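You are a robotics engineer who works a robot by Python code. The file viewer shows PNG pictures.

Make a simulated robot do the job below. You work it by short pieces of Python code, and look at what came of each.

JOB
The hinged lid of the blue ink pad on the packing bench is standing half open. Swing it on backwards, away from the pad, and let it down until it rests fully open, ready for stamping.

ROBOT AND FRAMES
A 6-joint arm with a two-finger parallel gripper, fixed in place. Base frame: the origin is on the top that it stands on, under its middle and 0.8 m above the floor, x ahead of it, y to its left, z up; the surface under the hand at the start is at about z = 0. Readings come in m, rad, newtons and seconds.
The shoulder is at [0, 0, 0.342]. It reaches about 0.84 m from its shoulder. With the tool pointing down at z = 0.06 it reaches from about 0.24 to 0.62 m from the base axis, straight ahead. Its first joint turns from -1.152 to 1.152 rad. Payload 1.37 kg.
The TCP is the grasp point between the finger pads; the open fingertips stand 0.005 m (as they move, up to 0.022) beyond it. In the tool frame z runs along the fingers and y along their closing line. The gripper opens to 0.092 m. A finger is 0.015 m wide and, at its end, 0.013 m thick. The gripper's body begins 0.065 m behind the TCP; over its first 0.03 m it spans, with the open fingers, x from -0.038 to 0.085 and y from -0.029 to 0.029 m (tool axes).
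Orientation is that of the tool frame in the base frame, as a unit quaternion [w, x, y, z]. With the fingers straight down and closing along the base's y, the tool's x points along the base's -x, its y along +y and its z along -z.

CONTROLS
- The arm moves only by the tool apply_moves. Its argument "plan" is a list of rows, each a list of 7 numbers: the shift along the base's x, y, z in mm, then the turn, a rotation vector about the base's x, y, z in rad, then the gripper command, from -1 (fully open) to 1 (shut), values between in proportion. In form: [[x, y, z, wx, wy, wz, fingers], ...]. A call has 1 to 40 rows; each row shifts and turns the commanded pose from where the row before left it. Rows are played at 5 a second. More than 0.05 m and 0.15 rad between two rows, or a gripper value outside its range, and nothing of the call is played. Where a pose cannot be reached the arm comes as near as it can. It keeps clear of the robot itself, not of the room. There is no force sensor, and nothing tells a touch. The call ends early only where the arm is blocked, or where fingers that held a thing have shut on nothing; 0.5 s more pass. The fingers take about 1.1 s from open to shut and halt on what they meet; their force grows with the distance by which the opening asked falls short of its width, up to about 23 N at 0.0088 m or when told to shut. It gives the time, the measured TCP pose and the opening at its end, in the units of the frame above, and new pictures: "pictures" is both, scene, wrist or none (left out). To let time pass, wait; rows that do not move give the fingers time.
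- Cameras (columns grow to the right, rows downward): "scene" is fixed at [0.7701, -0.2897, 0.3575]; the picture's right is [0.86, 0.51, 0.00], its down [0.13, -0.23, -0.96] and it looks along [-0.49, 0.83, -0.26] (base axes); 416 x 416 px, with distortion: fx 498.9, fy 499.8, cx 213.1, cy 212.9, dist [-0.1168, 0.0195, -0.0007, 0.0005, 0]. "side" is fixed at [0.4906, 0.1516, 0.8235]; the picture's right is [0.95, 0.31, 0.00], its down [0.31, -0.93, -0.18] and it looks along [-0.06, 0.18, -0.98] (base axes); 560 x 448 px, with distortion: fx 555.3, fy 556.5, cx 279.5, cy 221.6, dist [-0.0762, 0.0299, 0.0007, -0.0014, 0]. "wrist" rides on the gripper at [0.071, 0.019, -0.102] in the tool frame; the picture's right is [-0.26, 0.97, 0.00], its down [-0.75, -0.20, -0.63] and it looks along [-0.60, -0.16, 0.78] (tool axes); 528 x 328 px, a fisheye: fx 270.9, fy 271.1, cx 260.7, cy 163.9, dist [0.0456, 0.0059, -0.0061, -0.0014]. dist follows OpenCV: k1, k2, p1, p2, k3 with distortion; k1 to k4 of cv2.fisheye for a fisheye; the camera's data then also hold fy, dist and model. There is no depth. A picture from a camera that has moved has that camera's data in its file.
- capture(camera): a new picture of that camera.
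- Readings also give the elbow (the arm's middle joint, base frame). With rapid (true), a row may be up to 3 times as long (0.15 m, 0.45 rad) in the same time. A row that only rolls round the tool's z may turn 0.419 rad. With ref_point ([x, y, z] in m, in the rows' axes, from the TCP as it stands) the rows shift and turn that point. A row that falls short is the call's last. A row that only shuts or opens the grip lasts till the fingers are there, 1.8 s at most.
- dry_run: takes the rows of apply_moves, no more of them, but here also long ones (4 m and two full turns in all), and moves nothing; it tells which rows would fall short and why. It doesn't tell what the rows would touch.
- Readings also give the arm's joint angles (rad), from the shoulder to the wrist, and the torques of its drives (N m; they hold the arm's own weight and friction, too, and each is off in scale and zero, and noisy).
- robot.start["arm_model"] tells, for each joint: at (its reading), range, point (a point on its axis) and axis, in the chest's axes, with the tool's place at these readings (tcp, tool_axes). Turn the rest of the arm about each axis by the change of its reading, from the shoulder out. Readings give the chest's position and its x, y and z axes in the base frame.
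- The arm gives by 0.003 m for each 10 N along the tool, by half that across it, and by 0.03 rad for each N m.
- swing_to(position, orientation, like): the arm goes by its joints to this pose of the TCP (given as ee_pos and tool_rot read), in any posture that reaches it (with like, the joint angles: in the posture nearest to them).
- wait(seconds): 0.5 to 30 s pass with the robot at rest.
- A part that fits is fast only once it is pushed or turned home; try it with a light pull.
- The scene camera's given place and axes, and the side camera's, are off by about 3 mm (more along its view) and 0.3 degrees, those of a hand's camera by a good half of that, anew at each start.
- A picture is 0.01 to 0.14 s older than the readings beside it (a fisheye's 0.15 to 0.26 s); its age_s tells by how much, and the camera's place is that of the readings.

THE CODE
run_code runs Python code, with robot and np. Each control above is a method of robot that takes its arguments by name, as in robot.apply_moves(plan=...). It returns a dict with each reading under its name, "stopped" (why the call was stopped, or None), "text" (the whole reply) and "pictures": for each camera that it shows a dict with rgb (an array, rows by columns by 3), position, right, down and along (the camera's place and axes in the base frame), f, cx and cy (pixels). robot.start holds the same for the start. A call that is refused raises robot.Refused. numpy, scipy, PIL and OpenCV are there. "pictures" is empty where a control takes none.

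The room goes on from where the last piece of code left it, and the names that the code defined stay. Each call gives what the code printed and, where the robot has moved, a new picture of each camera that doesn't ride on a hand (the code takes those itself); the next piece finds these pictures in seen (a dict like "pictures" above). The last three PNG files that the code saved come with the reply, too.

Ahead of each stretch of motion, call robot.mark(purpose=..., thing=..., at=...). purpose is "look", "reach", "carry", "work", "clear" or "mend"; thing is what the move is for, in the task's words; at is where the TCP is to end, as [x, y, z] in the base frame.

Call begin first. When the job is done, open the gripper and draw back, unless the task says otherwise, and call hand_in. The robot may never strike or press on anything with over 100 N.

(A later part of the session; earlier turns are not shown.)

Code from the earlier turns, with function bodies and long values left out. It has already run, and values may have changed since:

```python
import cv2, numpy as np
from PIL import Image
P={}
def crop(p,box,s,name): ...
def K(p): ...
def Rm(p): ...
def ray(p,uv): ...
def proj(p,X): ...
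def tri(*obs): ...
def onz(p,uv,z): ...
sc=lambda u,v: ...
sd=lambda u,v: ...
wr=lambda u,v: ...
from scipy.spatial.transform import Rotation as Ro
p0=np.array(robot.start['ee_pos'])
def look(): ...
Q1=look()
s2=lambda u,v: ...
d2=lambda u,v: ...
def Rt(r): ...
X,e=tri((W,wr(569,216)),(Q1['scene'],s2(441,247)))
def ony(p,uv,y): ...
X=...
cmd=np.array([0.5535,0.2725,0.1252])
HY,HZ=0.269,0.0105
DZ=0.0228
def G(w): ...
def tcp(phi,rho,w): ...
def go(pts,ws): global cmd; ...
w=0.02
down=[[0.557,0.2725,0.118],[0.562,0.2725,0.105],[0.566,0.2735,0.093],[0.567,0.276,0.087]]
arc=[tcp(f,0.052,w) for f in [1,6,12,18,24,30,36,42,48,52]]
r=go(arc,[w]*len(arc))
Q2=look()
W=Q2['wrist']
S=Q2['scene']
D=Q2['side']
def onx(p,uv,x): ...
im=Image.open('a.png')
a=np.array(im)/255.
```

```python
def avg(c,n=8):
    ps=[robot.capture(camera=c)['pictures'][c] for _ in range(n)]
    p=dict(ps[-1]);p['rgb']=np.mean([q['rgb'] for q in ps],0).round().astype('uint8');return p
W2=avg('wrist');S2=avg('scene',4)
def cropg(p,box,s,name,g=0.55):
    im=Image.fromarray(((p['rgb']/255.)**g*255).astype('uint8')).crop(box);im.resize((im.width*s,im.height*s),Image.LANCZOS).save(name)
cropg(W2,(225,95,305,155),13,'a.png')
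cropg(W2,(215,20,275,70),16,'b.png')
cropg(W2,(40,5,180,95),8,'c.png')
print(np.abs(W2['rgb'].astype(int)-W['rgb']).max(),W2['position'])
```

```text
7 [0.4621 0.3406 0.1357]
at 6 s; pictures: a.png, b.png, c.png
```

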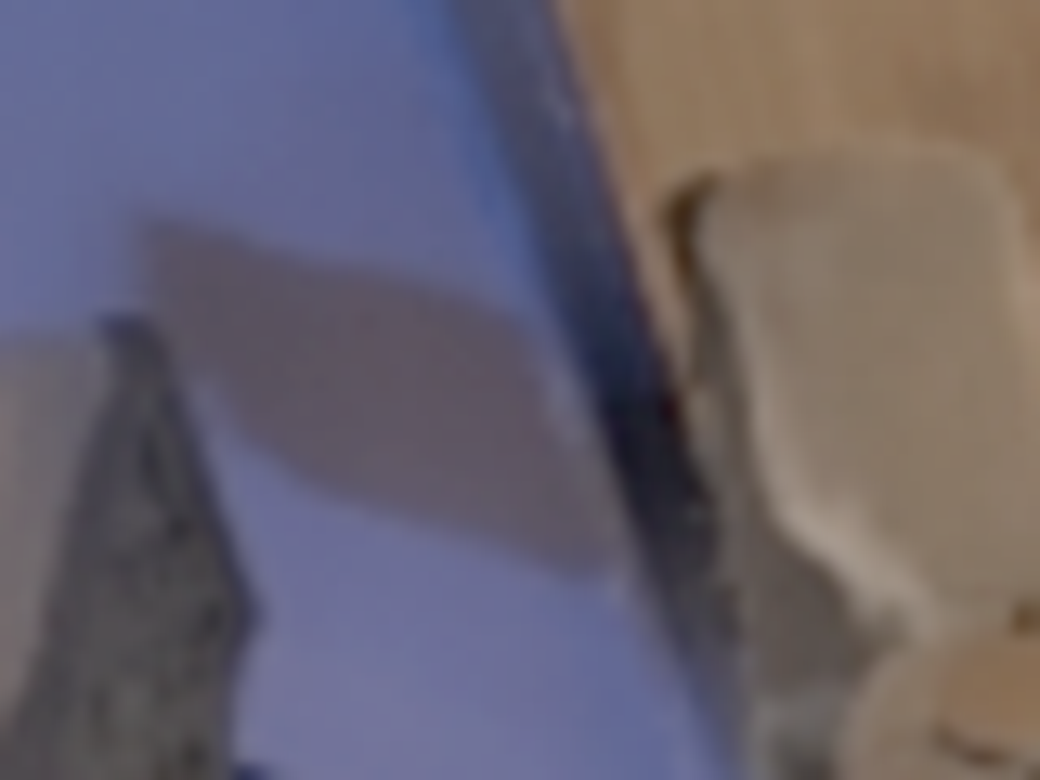

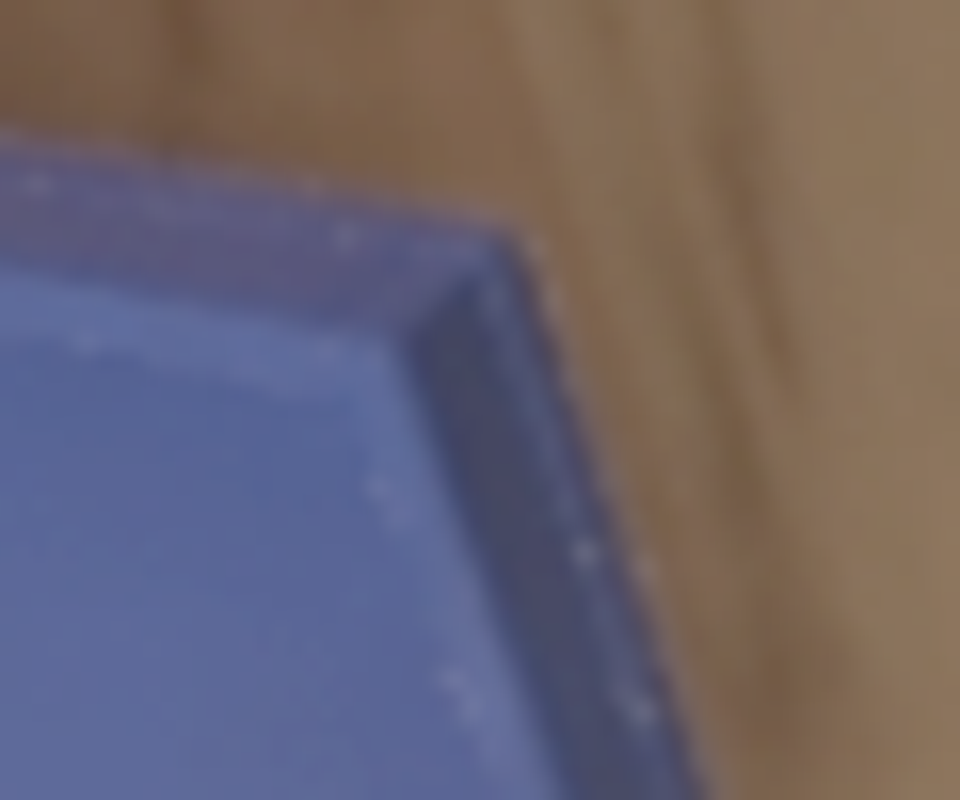

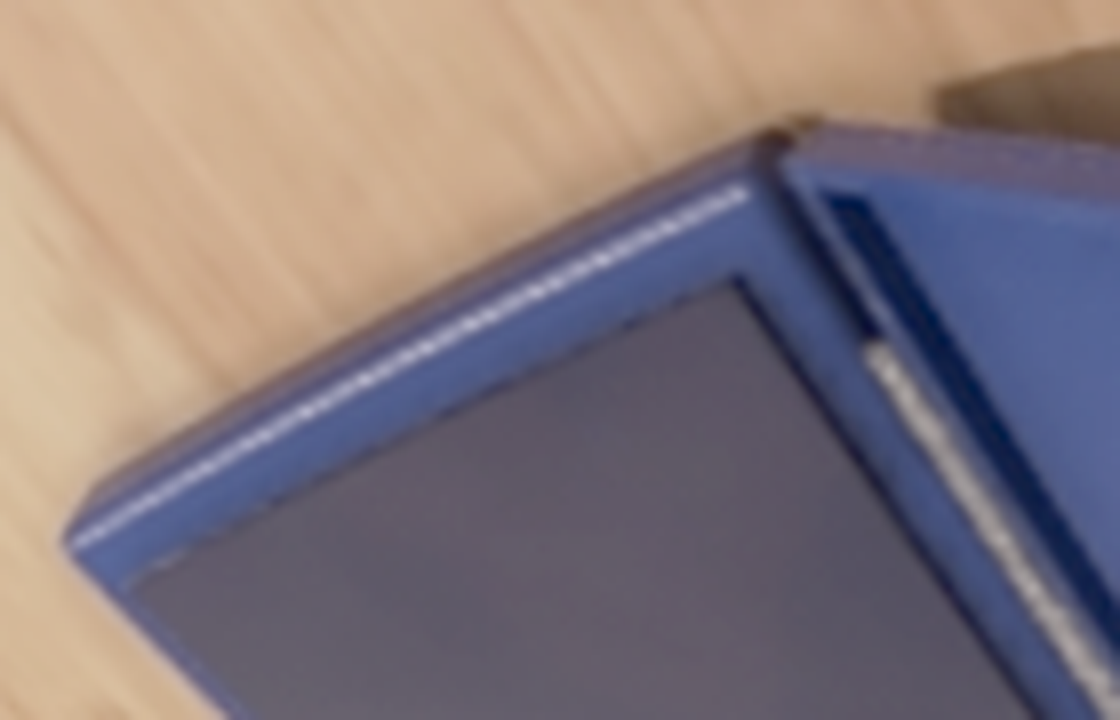

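```python
from scipy.optimize import least_squares
cz=lambda x0,y0,s:(lambda u,v:(x0+(u+.5)/s-.5,y0+(v+.5)/s-.5))
A13=cz(225,95,13);B16=cz(215,20,16);C8=cz(40,5,8);W1c=cz(190,0,6);A8=cz(205,80,8);S0g=cz(70,30,6)
def mkpose(p,q): return np.array(p),Ro.from_quat([q[1],q[2],q[3],q[0]]).as_matrix()
poses={0:mkpose(p0,[0,0,1,-.001]),1:mkpose([0.5545,0.2729,0.1259],[.173,.001,.985,0]),2:mkpose([0.5662,0.3198,0.0652],[.173,.001,.985,0])}
wp={0:P['wrist'],1:Q1['wrist'],2:W2}
prior=dict(xc=(.568,.01),hw=(.054,.01),hy=(.269,.01),hz=(.011,.01),yaw=(0,.05),L=(.072,.01),t=(.0045,.003),fy=(.071,.01),bz=(.009,.005),hh=(.04,.01),phi0=(0,.3),phi2=(.93,.3),e0=(.005,.0005),e1=(.021,.001),e2=(.0215,.0007),g=(0,.002))
for c in ['scene','side']:
    for i in range(3): prior[f'{c}p{i}']=(0,.003);prior[f'{c}r{i}']=(0,.004)
for i in range(3): prior[f'wp{i}']=(0,.0017);prior[f'wr{i}']=(0,.0025)
def addpose(k):
    for i in range(3): prior[f'p{k}_{i}']=(0,.0007);prior[f'r{k}_{i}']=(0,.0015)
for k in poses: addpose(k)
v3=lambda m,n:np.array([m[n+str(i)] for i in range(3)])
def tool(m,k): return poses[k][0]+v3(m,f'p{k}_'),Ro.from_rotvec(v3(m,f'r{k}_')).as_matrix()@poses[k][1]
def cam(m,c):
    if isinstance(c,str):
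        p=dict(P[c]);R=Ro.from_rotvec(v3(m,c+'r')).as_matrix();p['position']=p['position']+v3(m,c+'p')
    else:
        p=dict(wp[c]);t0,R0=poses[c];t,R1=tool(m,c)
        p['position']=t+R1@(R0.T@(p['position']-t0)+v3(m,'wp'));R=R1@Ro.from_rotvec(v3(m,'wr')).as_matrix()@R0.T
    for a in ['right','down','along']: p[a]=R@p[a]
    return p
def pb(m,x,y,z): return np.array([m['xc']+x-m['yaw']*y,m['hy']+y+m['yaw']*x,z])
def lid(s,k,o): return lambda m:pb(m,s*m['hw'],m['L']*np.sin(m[k])+o*m['t']*np.cos(m[k]),m['hz']+m['L']*np.cos(m[k])-o*m['t']*np.sin(m[k]))
def fr(s,top=1): return lambda m:pb(m,s*m['hw'],-m['fy'],m['bz']*top)
def hg(s): return lambda m:pb(m,s*m['hh'],0,m['hz'])
ops={0:.092,1:.0279,2:.0199}
def ft(k,sx,sy):
    def f(m):
        t,R=tool(m,k);return t+R@np.array([sx*.0075,sy*(ops[k]/2+m['g']),m[f'e{k}']])
    return f
obs=[('scene',fr(-1),sc(103,614),.7),('scene',fr(1),sc(677,792),1),('scene',fr(-1,0),sc(103,652),.7),('scene',fr(1,0),sc(674,829),.7),
('side',fr(-1),sd(107,571),.5),('side',fr(1),sd(608,733),.5),(0,fr(-1),wr(580,256),.7),(0,fr(1),wr(603,360),.7),(1,fr(-1),wr(271,25),1),(1,fr(1),W1c(30,642),.7),(2,fr(-1),C8(58,542),1),(2,fr(1),wr(277,321),.7),
('scene',hg(-1),sc(340,457),.7),('scene',hg(1),sc(735,562),.7),('side',hg(-1),sd(272,262),.5),('side',hg(1),sd(642,379),.5),(2,hg(-1),C8(874,345),.5),(2,hg(1),wr(412,268),.7),
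('scene',lid(-1,'phi0',1),sc(289,95),.5),('scene',lid(1,'phi0',1),sc(850,222),.5),('side',lid(-1,'phi0',1),sd(239,177),.5),('side',lid(1,'phi0',1),sd(785,350),.5),
(1,lid(-1,'phi0',1),W1c(255,168),.7),(1,lid(-1,'phi0',0),W1c(190,175),.7),(1,lid(1,'phi0',1),W1c(535,920),.5),(1,lid(1,'phi0',0),W1c(497,927),.5),
('scene',lid(-1,'phi2',0),s2(339,346),.5),('scene',lid(1,'phi2',0),s2(787,446),.7),('side',lid(1,'phi2',0),d2(831,329),.7),
(2,lid(-1,'phi2',0),B16(395,338),.4),(2,lid(-1,'phi2',1),B16(515,222),.4),(2,lid(1,'phi2',0),A8(688,832),.5),
('scene',ft(0,1,1),S0g(475,740),.5),('scene',ft(0,-1,1),S0g(530,745),.7),(0,ft(0,1,1),wr(713,221),1),(0,ft(0,1,-1),wr(331,307),1),(0,ft(0,-1,-1),wr(356,351),1),
('scene',ft(1,1,1),s2(441,247),.5),('scene',ft(1,-1,1),s2(505,236),.7),(1,ft(1,1,1),W1c(563,650),.5),(1,ft(1,1,-1),W1c(236,730),.5),(1,ft(1,-1,-1),W1c(288,868),.5),
(2,ft(2,1,1),A13(660,192),.5),(2,ft(2,1,-1),A13(152,312),.4),(2,ft(2,-1,-1),A13(263,612),.4)]
def fit():
    ks=list(prior);mu=np.array([prior[k][0] for k in ks]);sg=np.array([prior[k][1] for k in ks])
    def res(x):
        m=dict(zip(ks,mu+x*sg));cs={c:cam(m,c) for c in ['scene','side']+list(poses)}
        return np.concatenate([(proj(cs[c],f(m))[0]-uv)/s for c,f,uv,s in obs]+[x])
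    o=least_squares(res,np.zeros(len(ks)),loss='soft_l1',f_scale=2,diff_step=None)
    m=dict(zip(ks,mu+o.x*sg));sd_=np.sqrt(np.diag(np.linalg.inv(o.jac.T@o.jac)))*sg
    return m,dict(zip(ks,sd_)),o
m,ms,o=fit()
for k in list(m)[:34]: print(k,round(m[k],4),round(ms[k],4),end=' | ')
print();print(o.fun[:2*len(obs)].round(1))
print('phi',np.degrees(m['phi0']),np.degrees(m['phi2']))
E=lid(0,'phi2',1)(m);print('edge',E,'rear',ft(2,1,1)(m),'front',ft(2,1,-1)(m))
F=ft(2,1,-1)(m);print('front above rim plane',-(F[1]-m['hy'])*np.cos(m['phi2'])+(F[2]-m['hz'])*np.sin(m['phi2']))
```

```text
xc 0.5684 0.0007 | hw 0.055 0.0002 | hy 0.2717 0.0006 | hz 0.0087 0.0008 | yaw 0.0001 0.0026 | L 0.0726 0.0005 | t 0.0046 0.0002 | fy 0.0725 0.0005 | bz 0.0067 0.0008 | hh 0.0406 0.0003 | phi0 -0.0322 0.0072 | phi2 0.8658 0.0056 | e0 0.0042 0.0005 | e1 0.0203 0.0006 | e2 0.0249 0.0007 | g 0.0007 0.0001 | scenep0 0.0014 0.0019 | scener0 0.0002 0.0029 | scenep1 -0.003 0.0019 | scener1 -0.0023 0.0025 | scenep2 -0.0012 0.002 | scener2 0.0003 0.0028 | sidep0 -0.0 0.0021 | sider0 0.0022 0.0028 | sidep1 -0.0 0.0022 | sider1 0.0009 0.0027 | sidep2 -0.0006 0.0026 | sider2 -0.0036 0.0035 | wp0 -0.0012 0.0004 | wr0 0.0009 0.0022 | wp1 -0.0001 0.0003 | wr1 0.0012 0.0019 | wp2 -0.0005 0.0007 | wr2 -0.0021 0.0022 | 
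[-0.4  1.   0.3  0.6 -0.6 -0.3  0.4  0.2 -0.7 -0.7  0.5 -0.2 -0.   0.5
  0.8  0.3 -0.8 -0.7  0.1 -0.3 -0.3  0.4  0.4  0.6  0.  -0.3  0.5  0.4
  0.4 -0.8  0.  -0.4 -1.1  0.4 -0.2 -0.6  0.4  0.4 -0.5 -0.1 -0.2  0.2
  0.1  0.8 -1.  -1.1  1.   1.1 -0.2 -0.3  0.6 -0.4  0.1 -1.  -0.1 -0.7
 -0.2  2.1 -0.3  0.5  0.7 -0.2 -0.1 -0.7  0.1  0.1 -0.3  0.1 -0.6 -1.5
 -0.7 -0.6 -0.4 -0.5  0.3 -0.2 -0.4  0.3  1.7  0.3  0.5 -0.2  0.8 -0.3
 -1.   1.   0.1  1.2 -0.9 -0.5]
phi -1.8439438000277562 49.60861503754728
edge [0.56835314 0.32997828 0.05229918] rear [0.56830306 0.32964956 0.04018881] front [0.56826699 0.30844804 0.04019954]
front above rim plane 0.00011424118170411807
at 6 s; pictures: none, as the robot has not moved
```

```python
rr=robot.capture(camera='wrist');print(rr['text'],rr['pictures']['wrist']['position'])
am=robot.start['arm_model']
def fk(q):
    p=np.array(am['tcp']);R=np.array(am['tool_axes']).T
    for i in range(6,-1,-1):
        ax=np.array(am['axis'][i])
        if np.linalg.norm(ax)<.5: continue
        Rr=Ro.from_rotvec(ax/np.linalg.norm(ax)*(q[i]-am['at'][i])).as_matrix();c=np.array(am['point'][i]);p=c+Rr@(p-c);R=Rr@R
    return p+[0,0,.342],R
for q in [am['at'],[-0.511,1.098,0,1.227,-0.337,0.534,0.778],[-0.504,1.213,0,1.112,-0.333,0.534,0.77],[-0.571,1.323,0,0.925,-0.325,0.621,0.812]]: print(fk(q)[0].round(4))
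for k in poses: print(k,(poses[k][1].T@(wp[k]['position']-poses[k][0])).round(4),(wp[k]['position']-poses[k][1]@[.071,.019,-.102]).round(4))
MOUNT=np.array([.071,.019,-.102])
def cam(m,c):
    if isinstance(c,str):
        p=dict(P[c]);R=Ro.from_rotvec(v3(m,c+'r')).as_matrix();p['position']=p['position']+v3(m,c+'p')
    else:
        p=dict(wp[c]);t0,R0=poses[c];t,R1=tool(m,c)
        p['position']=t+R1@(MOUNT+v3(m,'wp'));R=R1@Ro.from_rotvec(v3(m,'wr')).as_matrix()@R0.T
    for a in ['right','down','along']: p[a]=R@p[a]
    return p
m,ms,o=fit()
for k in list(m)[:52]: print(k,round(m[k],4),round(ms[k],4),end=' | ')
print();print(o.fun[:2*len(obs)].round(1))
print('phi',np.degrees(m['phi0']),np.degrees(m['phi2']))
E=lid(0,'phi2',1)(m);print('edge',E,'rear',ft(2,1,1)(m),'front',ft(2,1,-1)(m))
F=ft(2,1,-1)(m);print('front above rim plane',-(F[1]-m['hy'])*np.cos(m['phi2'])+(F[2]-m['hz'])*np.sin(m['phi2']))
```

```text
taken [0.4621 0.3406 0.1357]
[0.3656 0.1929 0.2602]
[0.5541 0.2733 0.1253]
[0.5675 0.2762 0.0861]
[0.5659 0.3208 0.0655]
0 [ 0.0703  0.0196 -0.1004] [0.3653 0.1931 0.259 ]
1 [ 0.0718  0.0196 -0.1014] [0.554  0.2735 0.1251]
2 [ 0.0739  0.0206 -0.1018] [0.5636 0.3214 0.064 ]
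xc 0.5694 0.0006 | hw 0.055 0.0002 | hy 0.2714 0.0006 | hz 0.009 0.0007 | yaw -0.0004 0.0026 | L 0.0724 0.0005 | t 0.0046 0.0002 | fy 0.0723 0.0005 | bz 0.0067 0.0008 | hh 0.0405 0.0003 | phi0 -0.0295 0.0071 | phi2 0.8645 0.0055 | e0 0.0047 0.0004 | e1 0.0205 0.0005 | e2 0.0217 0.0005 | g 0.0005 0.0001 | scenep0 0.0019 0.002 | scener0 0.0007 0.0029 | scenep1 -0.0032 0.002 | scener1 -0.0033 0.0026 | scenep2 -0.0013 0.002 | scener2 0.0002 0.0028 | sidep0 0.0006 0.0021 | sider0 0.002 0.0028 | sidep1 0.0001 0.0022 | sider1 0.0003 0.0027 | sidep2 -0.0011 0.0026 | sider2 -0.0041 0.0036 | wp0 -0.0006 0.0004 | wr0 0.0008 0.0022 | wp1 0.0007 0.0003 | wr1 0.0005 0.0019 | wp2 0.0006 0.0007 | wr2 -0.0019 0.0021 | p0_0 0.0009 0.0007 | r0_0 0.0002 0.0015 | p0_1 0.0003 0.0006 | r0_1 -0.0011 0.0015 | p0_2 0.0005 0.0006 | r0_2 0.0001 0.0015 | p1_0 -0.0007 0.0006 | r1_0 0.0001 0.0015 | p1_1 0.0003 0.0005 | r1_1 0.0008 0.0015 | p1_2 -0.0009 0.0005 | r1_2 -0.0 0.0014 | p2_0 -0.0003 0.0006 | r2_0 -0.0007 0.0015 | p2_1 -0.0005 0.0006 | r2_1 0.0005 0.0015 | p2_2 0.0006 0.0006 | r2_2 0.0001 0.0014 | 
[-0.3  0.9  0.3  0.6 -0.4 -0.3  0.4  0.3 -0.7 -0.7  0.4 -0.3 -0.   1.3
  0.7  0.5 -0.9 -0.7  0.  -0.4 -0.4  0.1  0.4  0.4  0.1 -0.4  0.4  0.3
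  0.5 -0.7 -0.1 -0.4 -1.1  0.3 -0.1 -0.6  0.7  0.4 -0.4  0.  -0.   0.1
  0.1  0.7 -1.  -0.9  1.1  1.3 -0.4 -0.3  0.6 -0.5  0.2 -1.  -0.2 -0.6
 -0.3  2.4 -0.3  0.4  0.7 -0.3  0.1 -0.3 -0.1  0.1 -0.4  0.1 -1.7  0.1
  0.9  0.3  1.   0.1  0.1 -0.2 -0.5  0.3  0.5  0.4  0.  -0.3  0.4 -0.3
  0.3 -0.3 -0.4  0.1 -0.6  0.1]
phi -1.688366788809058 49.53225894110264
edge [0.56942921 0.3294272  0.0524788 ] rear [0.56627516 0.32978886 0.04281702] front [0.56623684 0.30882306 0.04282352]
front above rim plane 0.001451338290035905
at 6 s; pictures: none, as the robot has not moved
```

```python
cs=cam(m,'side');cw=cam(m,2)
print('housing',[onz(cs,uv,0.247) for uv in [(328,140),(338,141),(346,147)]])
print('wall',[onz(cs,uv,0) for uv in [(100,70),(300,131),(440,176)]],[onz(cw,wr(*uv),0) for uv in [(888,5),(862,140),(800,330)]])
HY,HZ=m['hy'],m['hz'];RE=np.hypot(m['L'],m['t']);DZ=0.0228
def cradle(psi,al,h,w,x,dr=0):
    s,a=np.radians(psi),np.radians(al)
    E=np.array([HY,HZ])+(RE+dr)*np.array([np.sin(s),np.cos(s)]);u=np.array([np.sin(a),np.cos(a)]);n=np.array([np.cos(a),-np.sin(a)])
    return np.r_[x,E+(DZ-h)*u-w/2*n]
print(cradle(53.7,0,.0094,.02,.567),cmd)
AL=0
def rows_for(seq):
    rows=[];c=cmd.copy();a=AL
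    for p,al,w in seq:
        rows.append(list((np.array(p)-c)*1000)+[-np.radians(al-a),0,0,G(w)]);c=np.array(p);a=al
    return rows,c,a
def run(seq):
    global cmd,AL
    rows,c,a=rows_for(seq);r=robot.apply_moves(plan=rows);cmd,AL=c,a;print(r['text'],r['stopped'],cmd);return r
sp=[(54,3,.0094,.02,.5665),(54.3,7,.0096,.02,.565),(54.6,11,.0105,.02,.562),(55,14,.012,.02,.558),(56.5,14,.012,.0235,.556),(58.5,14,.0115,.027,.555),(60.7,14,.011,.0305,.555),(63,14,.0105,.034,.555)]
seqA=[(cradle(*s),s[1],s[3]) for s in sp]
end=[(cradle(87,14,.009,.034,.555),14,.034),(cradle(87,14,.009,.034,.555)+[0,.008,0],14,.034)]
print(np.array(rows_for(seqA+end)[0]).round(2));print(robot.dry_run(plan=rows_for(seqA+end)[0])['text'])
Rend=Ro.from_rotvec([-np.radians(14),0,0]).as_matrix()@poses[2][1];print('wrist',end[-1][0]-.194*Rend[:,2],'cam',end[-1][0]+Rend@MOUNT,'body',end[-1][0]+Rend@[.085,.029,-.065])
```

```text
housing [array([0.48 , 0.358, 0.247]), array([0.4907, 0.3603, 0.247 ]), array([0.5009, 0.3565, 0.247 ])]
wall [array([0.0918, 0.4477, 0.    ]), array([0.4294, 0.4471, 0.    ]), array([0.6569, 0.4452, 0.    ])] [array([0.5469, 0.4445, 0.    ]), array([0.603 , 0.4464, 0.    ]), array([0.7449, 0.4461, 0.    ])]
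[0.567      0.31984244 0.06531917] [0.567      0.31997656 0.0653144 ]
[[ -0.5    0.8    0.2   -0.05   0.     0.     0.57]
 [ -1.5    1.19   0.11  -0.07   0.     0.     0.57]
 [ -3.     1.07  -0.65  -0.07   0.     0.     0.57]
 [ -4.     0.67  -1.5   -0.05   0.     0.     0.57]
 [ -2.    -0.63  -1.15  -0.     0.     0.     0.49]
 [ -1.    -0.22  -1.23  -0.     0.     0.     0.41]
 [  0.    -0.17  -1.49  -0.     0.     0.     0.34]
 [  0.    -0.2   -1.66  -0.     0.     0.     0.26]
 [  0.     8.17 -27.67  -0.     0.     0.     0.26]
 [  0.     8.     0.    -0.     0.     0.     0.26]]
every row is in reach
wrist [0.48889311 0.38285087 0.2072367 ] cam [0.45352959 0.37461508 0.09522066] body [0.45299522 0.37476368 0.05442002]
at 6 s; pictures: scene, side
```

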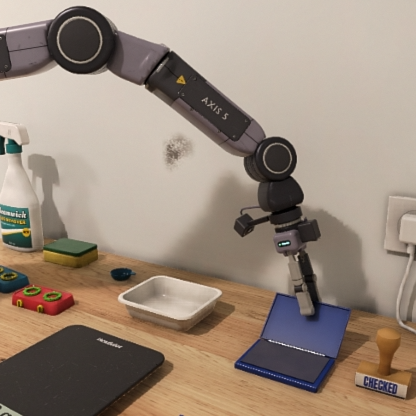

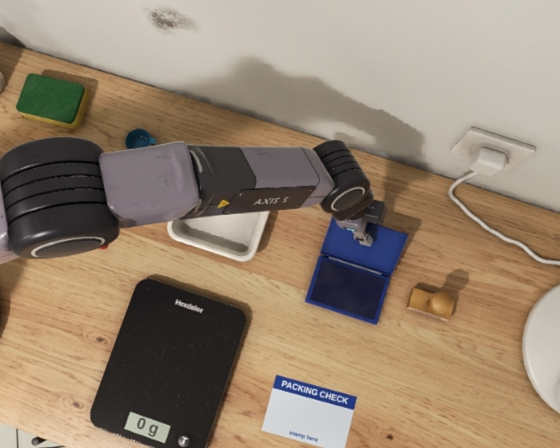

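```python
def ext(w): return 0.022-(0.065-np.sqrt(0.065**2-(w/2-0.002)**2))
def cradle(psi,al,h,w,x,dr=0):
    s,a=np.radians(psi),np.radians(al)
    E=np.array([HY,HZ])+(RE+dr)*np.array([np.sin(s),np.cos(s)]);u=np.array([np.sin(a),np.cos(a)]);n=np.array([np.cos(a),-np.sin(a)])
    return np.r_[x,E+(0.94*ext(w)+0.0026-h)*u-w/2*n]
seqA=[(cradle(*s),s[1],s[3]) for s in sp]
robot.mark(purpose='work',thing='lid of the blue ink pad',at=seqA[-1][0].tolist())
r3=run(seqA);Q3=look()
```

```text
clock: 7.9
ee_pos: [0.5543, 0.3221, 0.0564]
tool_rot: [0.173, -0.02, 0.977, -0.12]
opening: 0.0342
joint angles: [-0.644, 1.424, 0.0, 0.735, -0.517, 0.901, 0.909]
joint torques: [0.2, -17.3, -0.24, -3.32, -0.41, -0.07, 0.02]
elbow: [0.2851, 0.2144, 0.3676]
joints allow a turn about the tool's z of: [2.094, -3.84]
chest position: [-0.0001, -0.0004, 0.3426]
chest axes: [[1.0, 0.0, 0.0], [0.0, 1.0, 0.0], [0.0, 0.0, 1.0]] None [0.555      0.32221058 0.05682181]
at 8 s; pictures: scene, side, a.png, b.png, c.png
```

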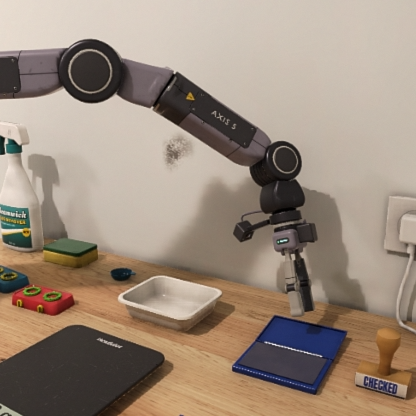

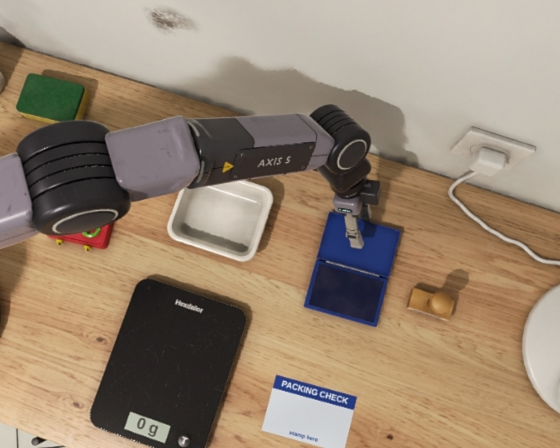

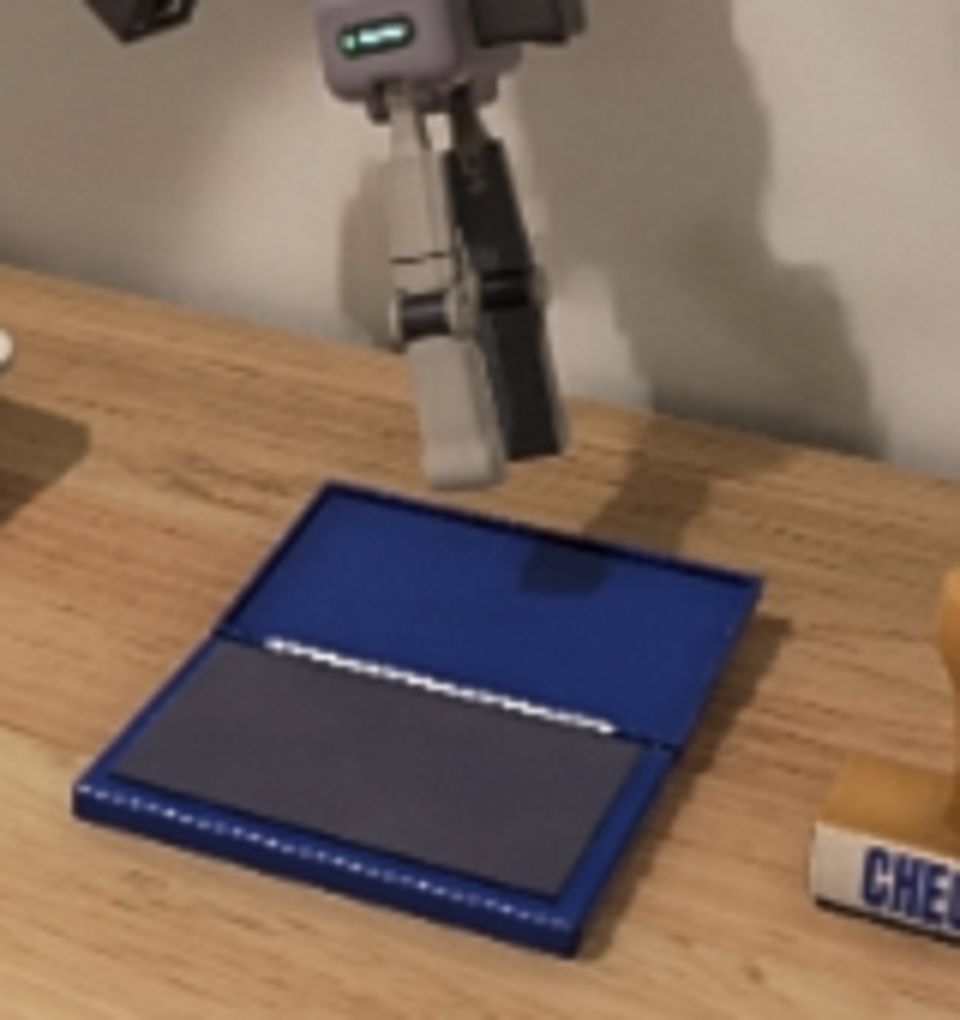

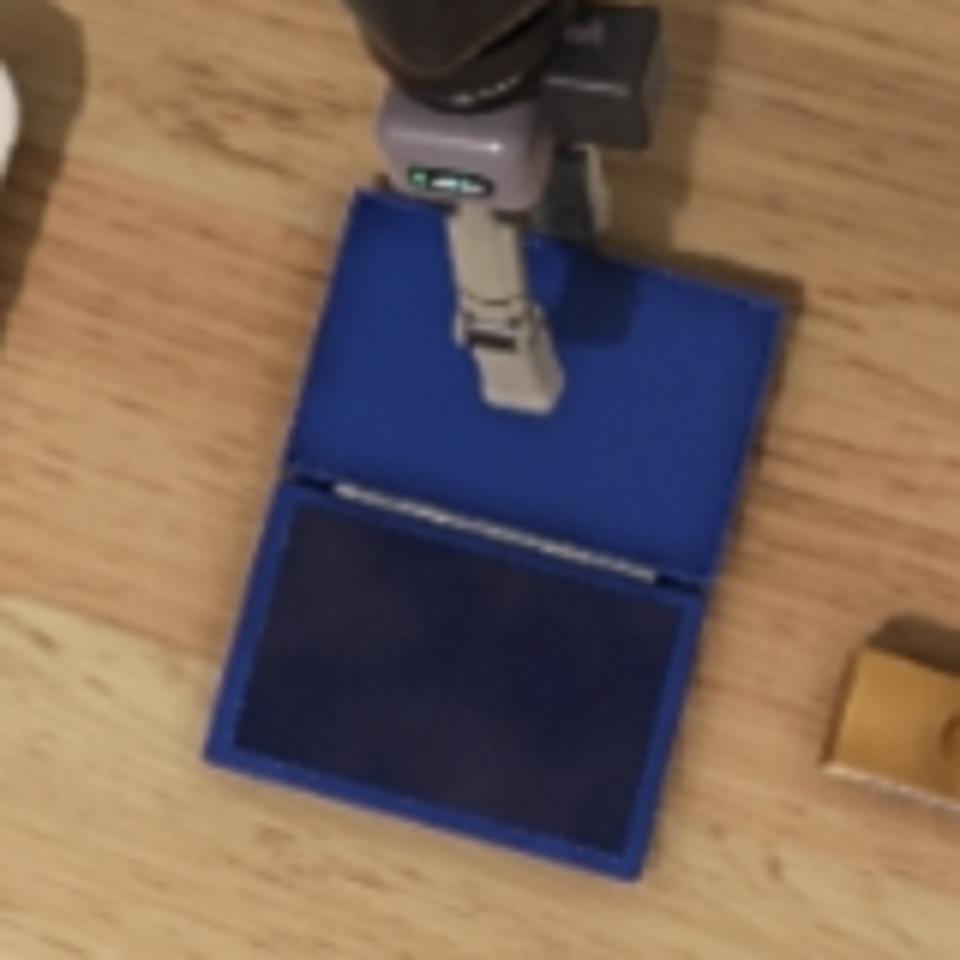

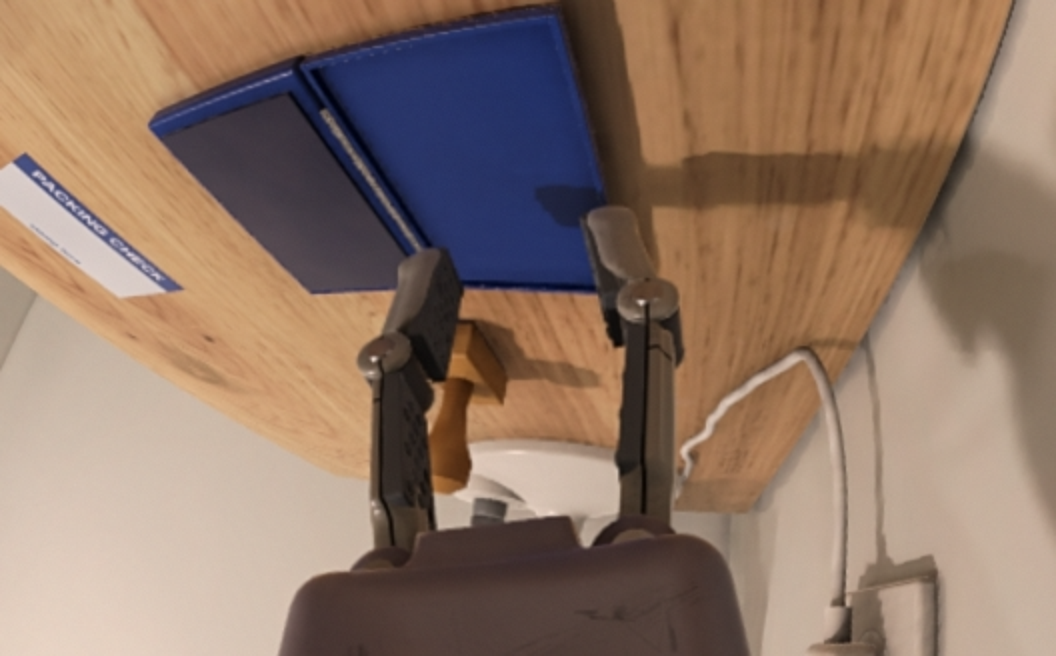

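```python
poses[3]=mkpose(r3['ee_pos'],r3['tool_rot']);wp[3]=Q3['wrist'];addpose(3)
m3=dict(m);m3.update({f'{a}3_{i}':0 for a in 'pr' for i in range(3)})
cS,cD,cW=cam(m3,'scene'),cam(m3,'side'),cam(m3,3)
T={}
for n,a,b,c in [('TL',(325,479),(357,190),(557,12)),('TR',(765,579),(789,302),None),('hL',(265,641),(335,488),(323,110)),('hR',(613,727),(655,575),None),('FL',(72,790),(204,757),(149,125)),('FR',(577,928),(638,882),(311,294))]:
    ob=[(cS,s2(*a)),(cD,d2(*b))]+([(cW,wr(*c))] if c else []);T[n],e=tri(*ob);print(n,T[n],e)
for a,b in [('TL','hL'),('TR','hR')]:
    d=T[a]-T[b];print(np.degrees(np.arctan2(d[1],d[2])))
W3=avg('wrist',4);cropg(W3,(65,0,320,155),4,'a.png');cropg(avg('scene',4),(225,305,360,400),8,'b.png',.8)
```

```text
TL [0.5086 0.3359 0.0136] [np.float64(0.0004), np.float64(0.0008), np.float64(0.0006)]
TR [0.6193 0.3419 0.013 ] [np.float64(0.0005), np.float64(0.0005)]
hL [0.526  0.2639 0.009 ] [np.float64(0.0004), np.float64(0.0002), np.float64(0.0002)]
hR [0.6071 0.2676 0.0091] [np.float64(0.0001), np.float64(0.0001)]
FL [0.5151 0.1915 0.0065] [np.float64(0.0003), np.float64(0.0004), np.float64(0.0003)]
FR [0.6241 0.1952 0.0074] [np.float64(0.0006), np.float64(0.0003), np.float64(0.0009)]
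86.34440469750595
86.99530740668581
at 8 s; pictures: a.png, b.png
```

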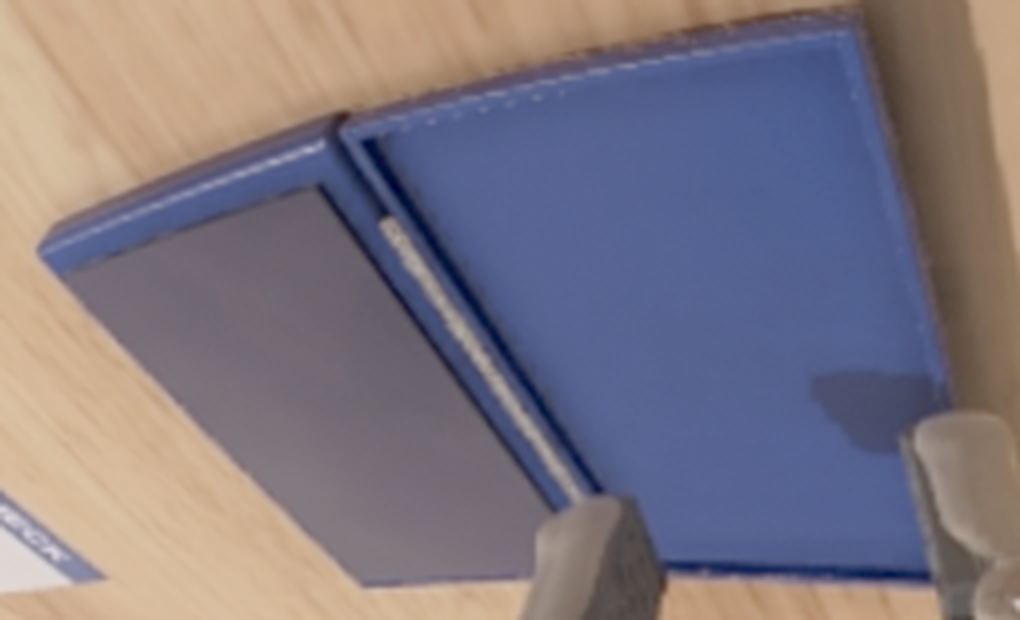

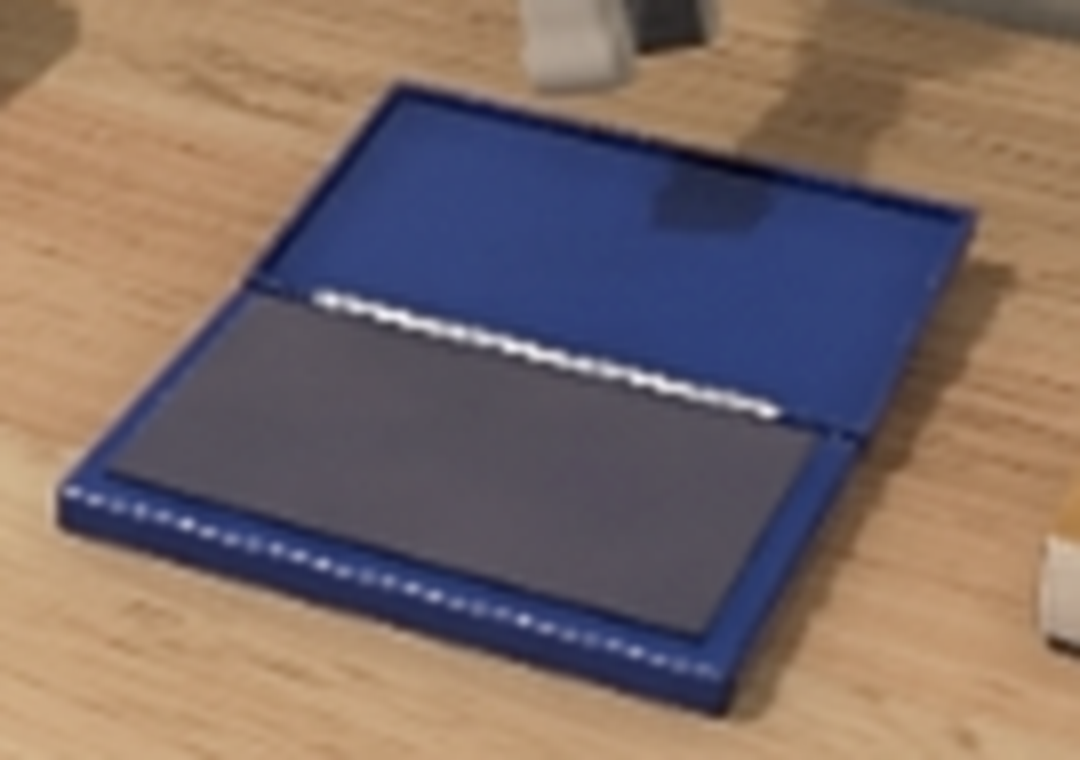

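```python
goal=np.array([0.49,0.27,0.18]);ctrl=cmd+[-0.005,-0.005,0.08];N=7
s=np.arange(1,N+1)/N;s=s*s*(3-2*s)
seq=[((1-u)**2*cmd+2*u*(1-u)*ctrl+u*u*goal,14*(1-u),.034+(.092-.034)*min(1,(i+1)/5)) for i,u in enumerate(s)]
seq=[(p,a,min(w,.092)) for p,a,w in seq]
robot.mark(purpose='clear',thing='lid of the blue ink pad',at=goal.tolist())
r4=run(seq);Q4=look()
for c,b in [('scene',(325,325,352,395)),('side',(378,226,405,330))]:
    d=np.abs(Q4[c]['rgb'].astype(int)-Q3[c]['rgb'])[b[1]:b[3],b[0]:b[2]];print(c,d.mean())
```

```text
clock: 9.8
ee_pos: [0.4886, 0.2708, 0.1772]
tool_rot: [0.175, -0.001, 0.985, 0.0]
opening: 0.0922
joint angles: [-0.569, 0.864, 0.0, 1.555, -0.429, 0.461, 0.929]
joint torques: [0.02, -13.38, -0.14, -3.33, -0.08, -0.05, -0.07]
elbow: [0.2471, 0.1583, 0.551]
joints allow a turn about the tool's z of: [2.094, -3.84]
chest position: [-0.0001, -0.0004, 0.3426]
chest axes: [[1.0, 0.0, 0.0], [0.0, 1.0, 0.0], [0.0, 0.0, 1.0]] None [0.49 0.27 0.18]
scene 2.3084656084656086
side 1.339031339031339
at 10 s; pictures: scene, side, a.png, b.png, c.png
```

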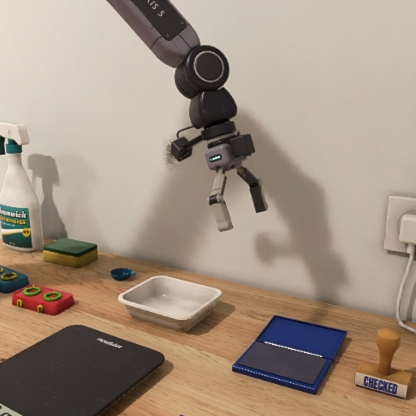

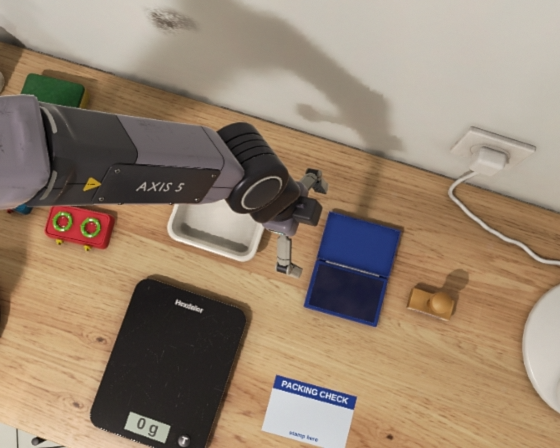

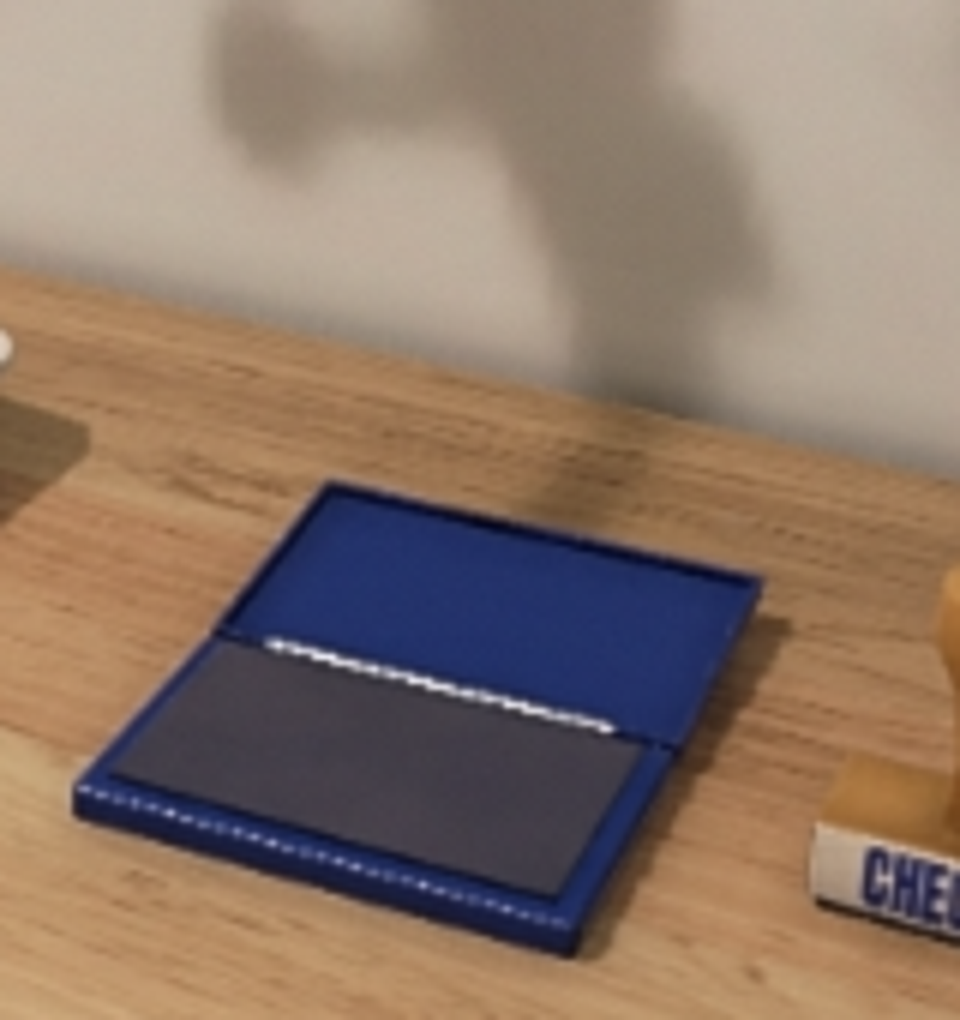

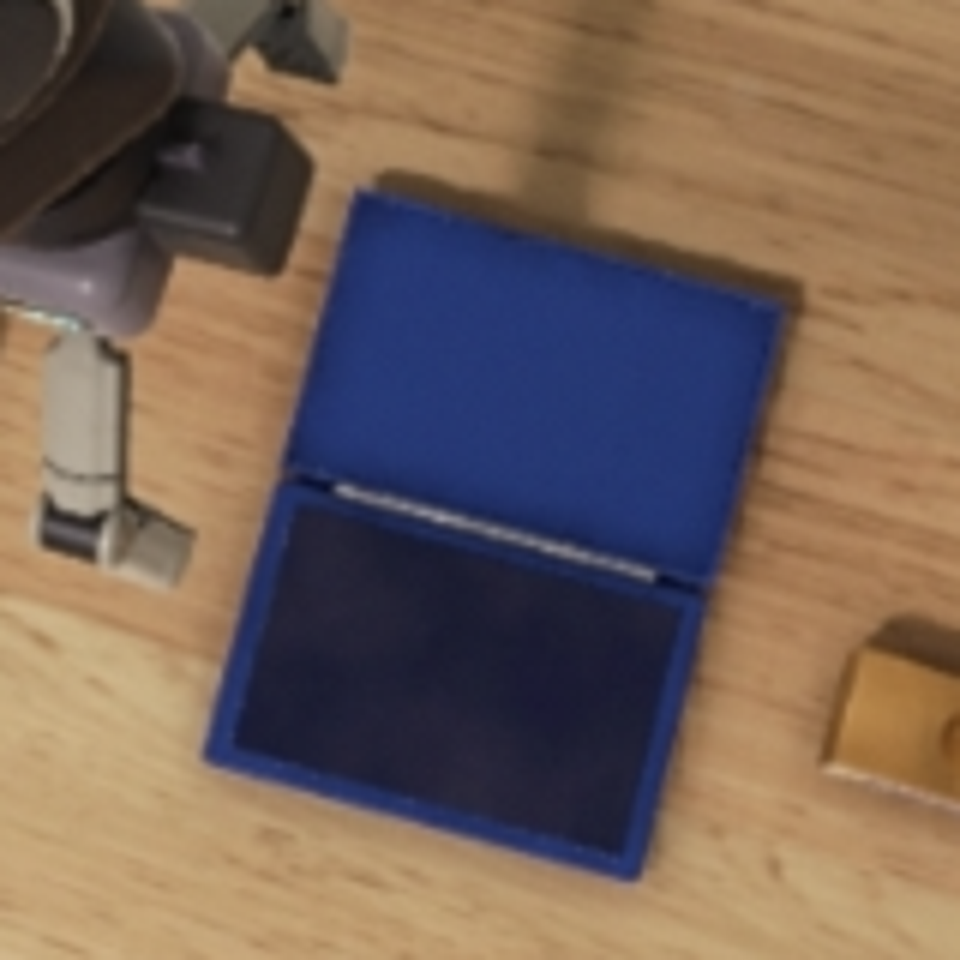

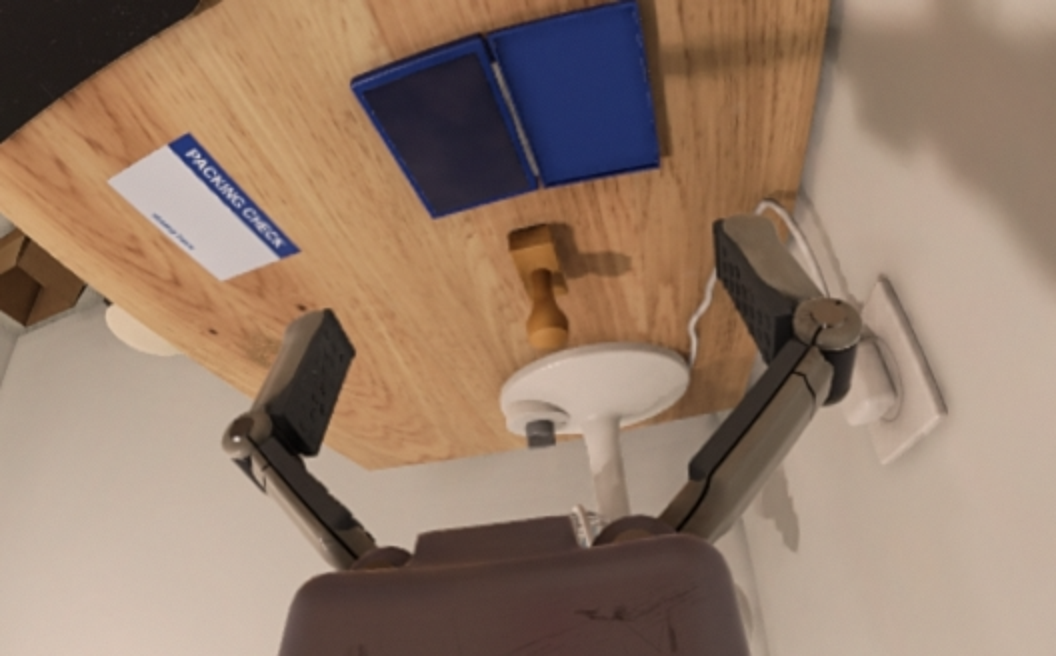

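Request:
hand_in()

```text
Handed in.
```

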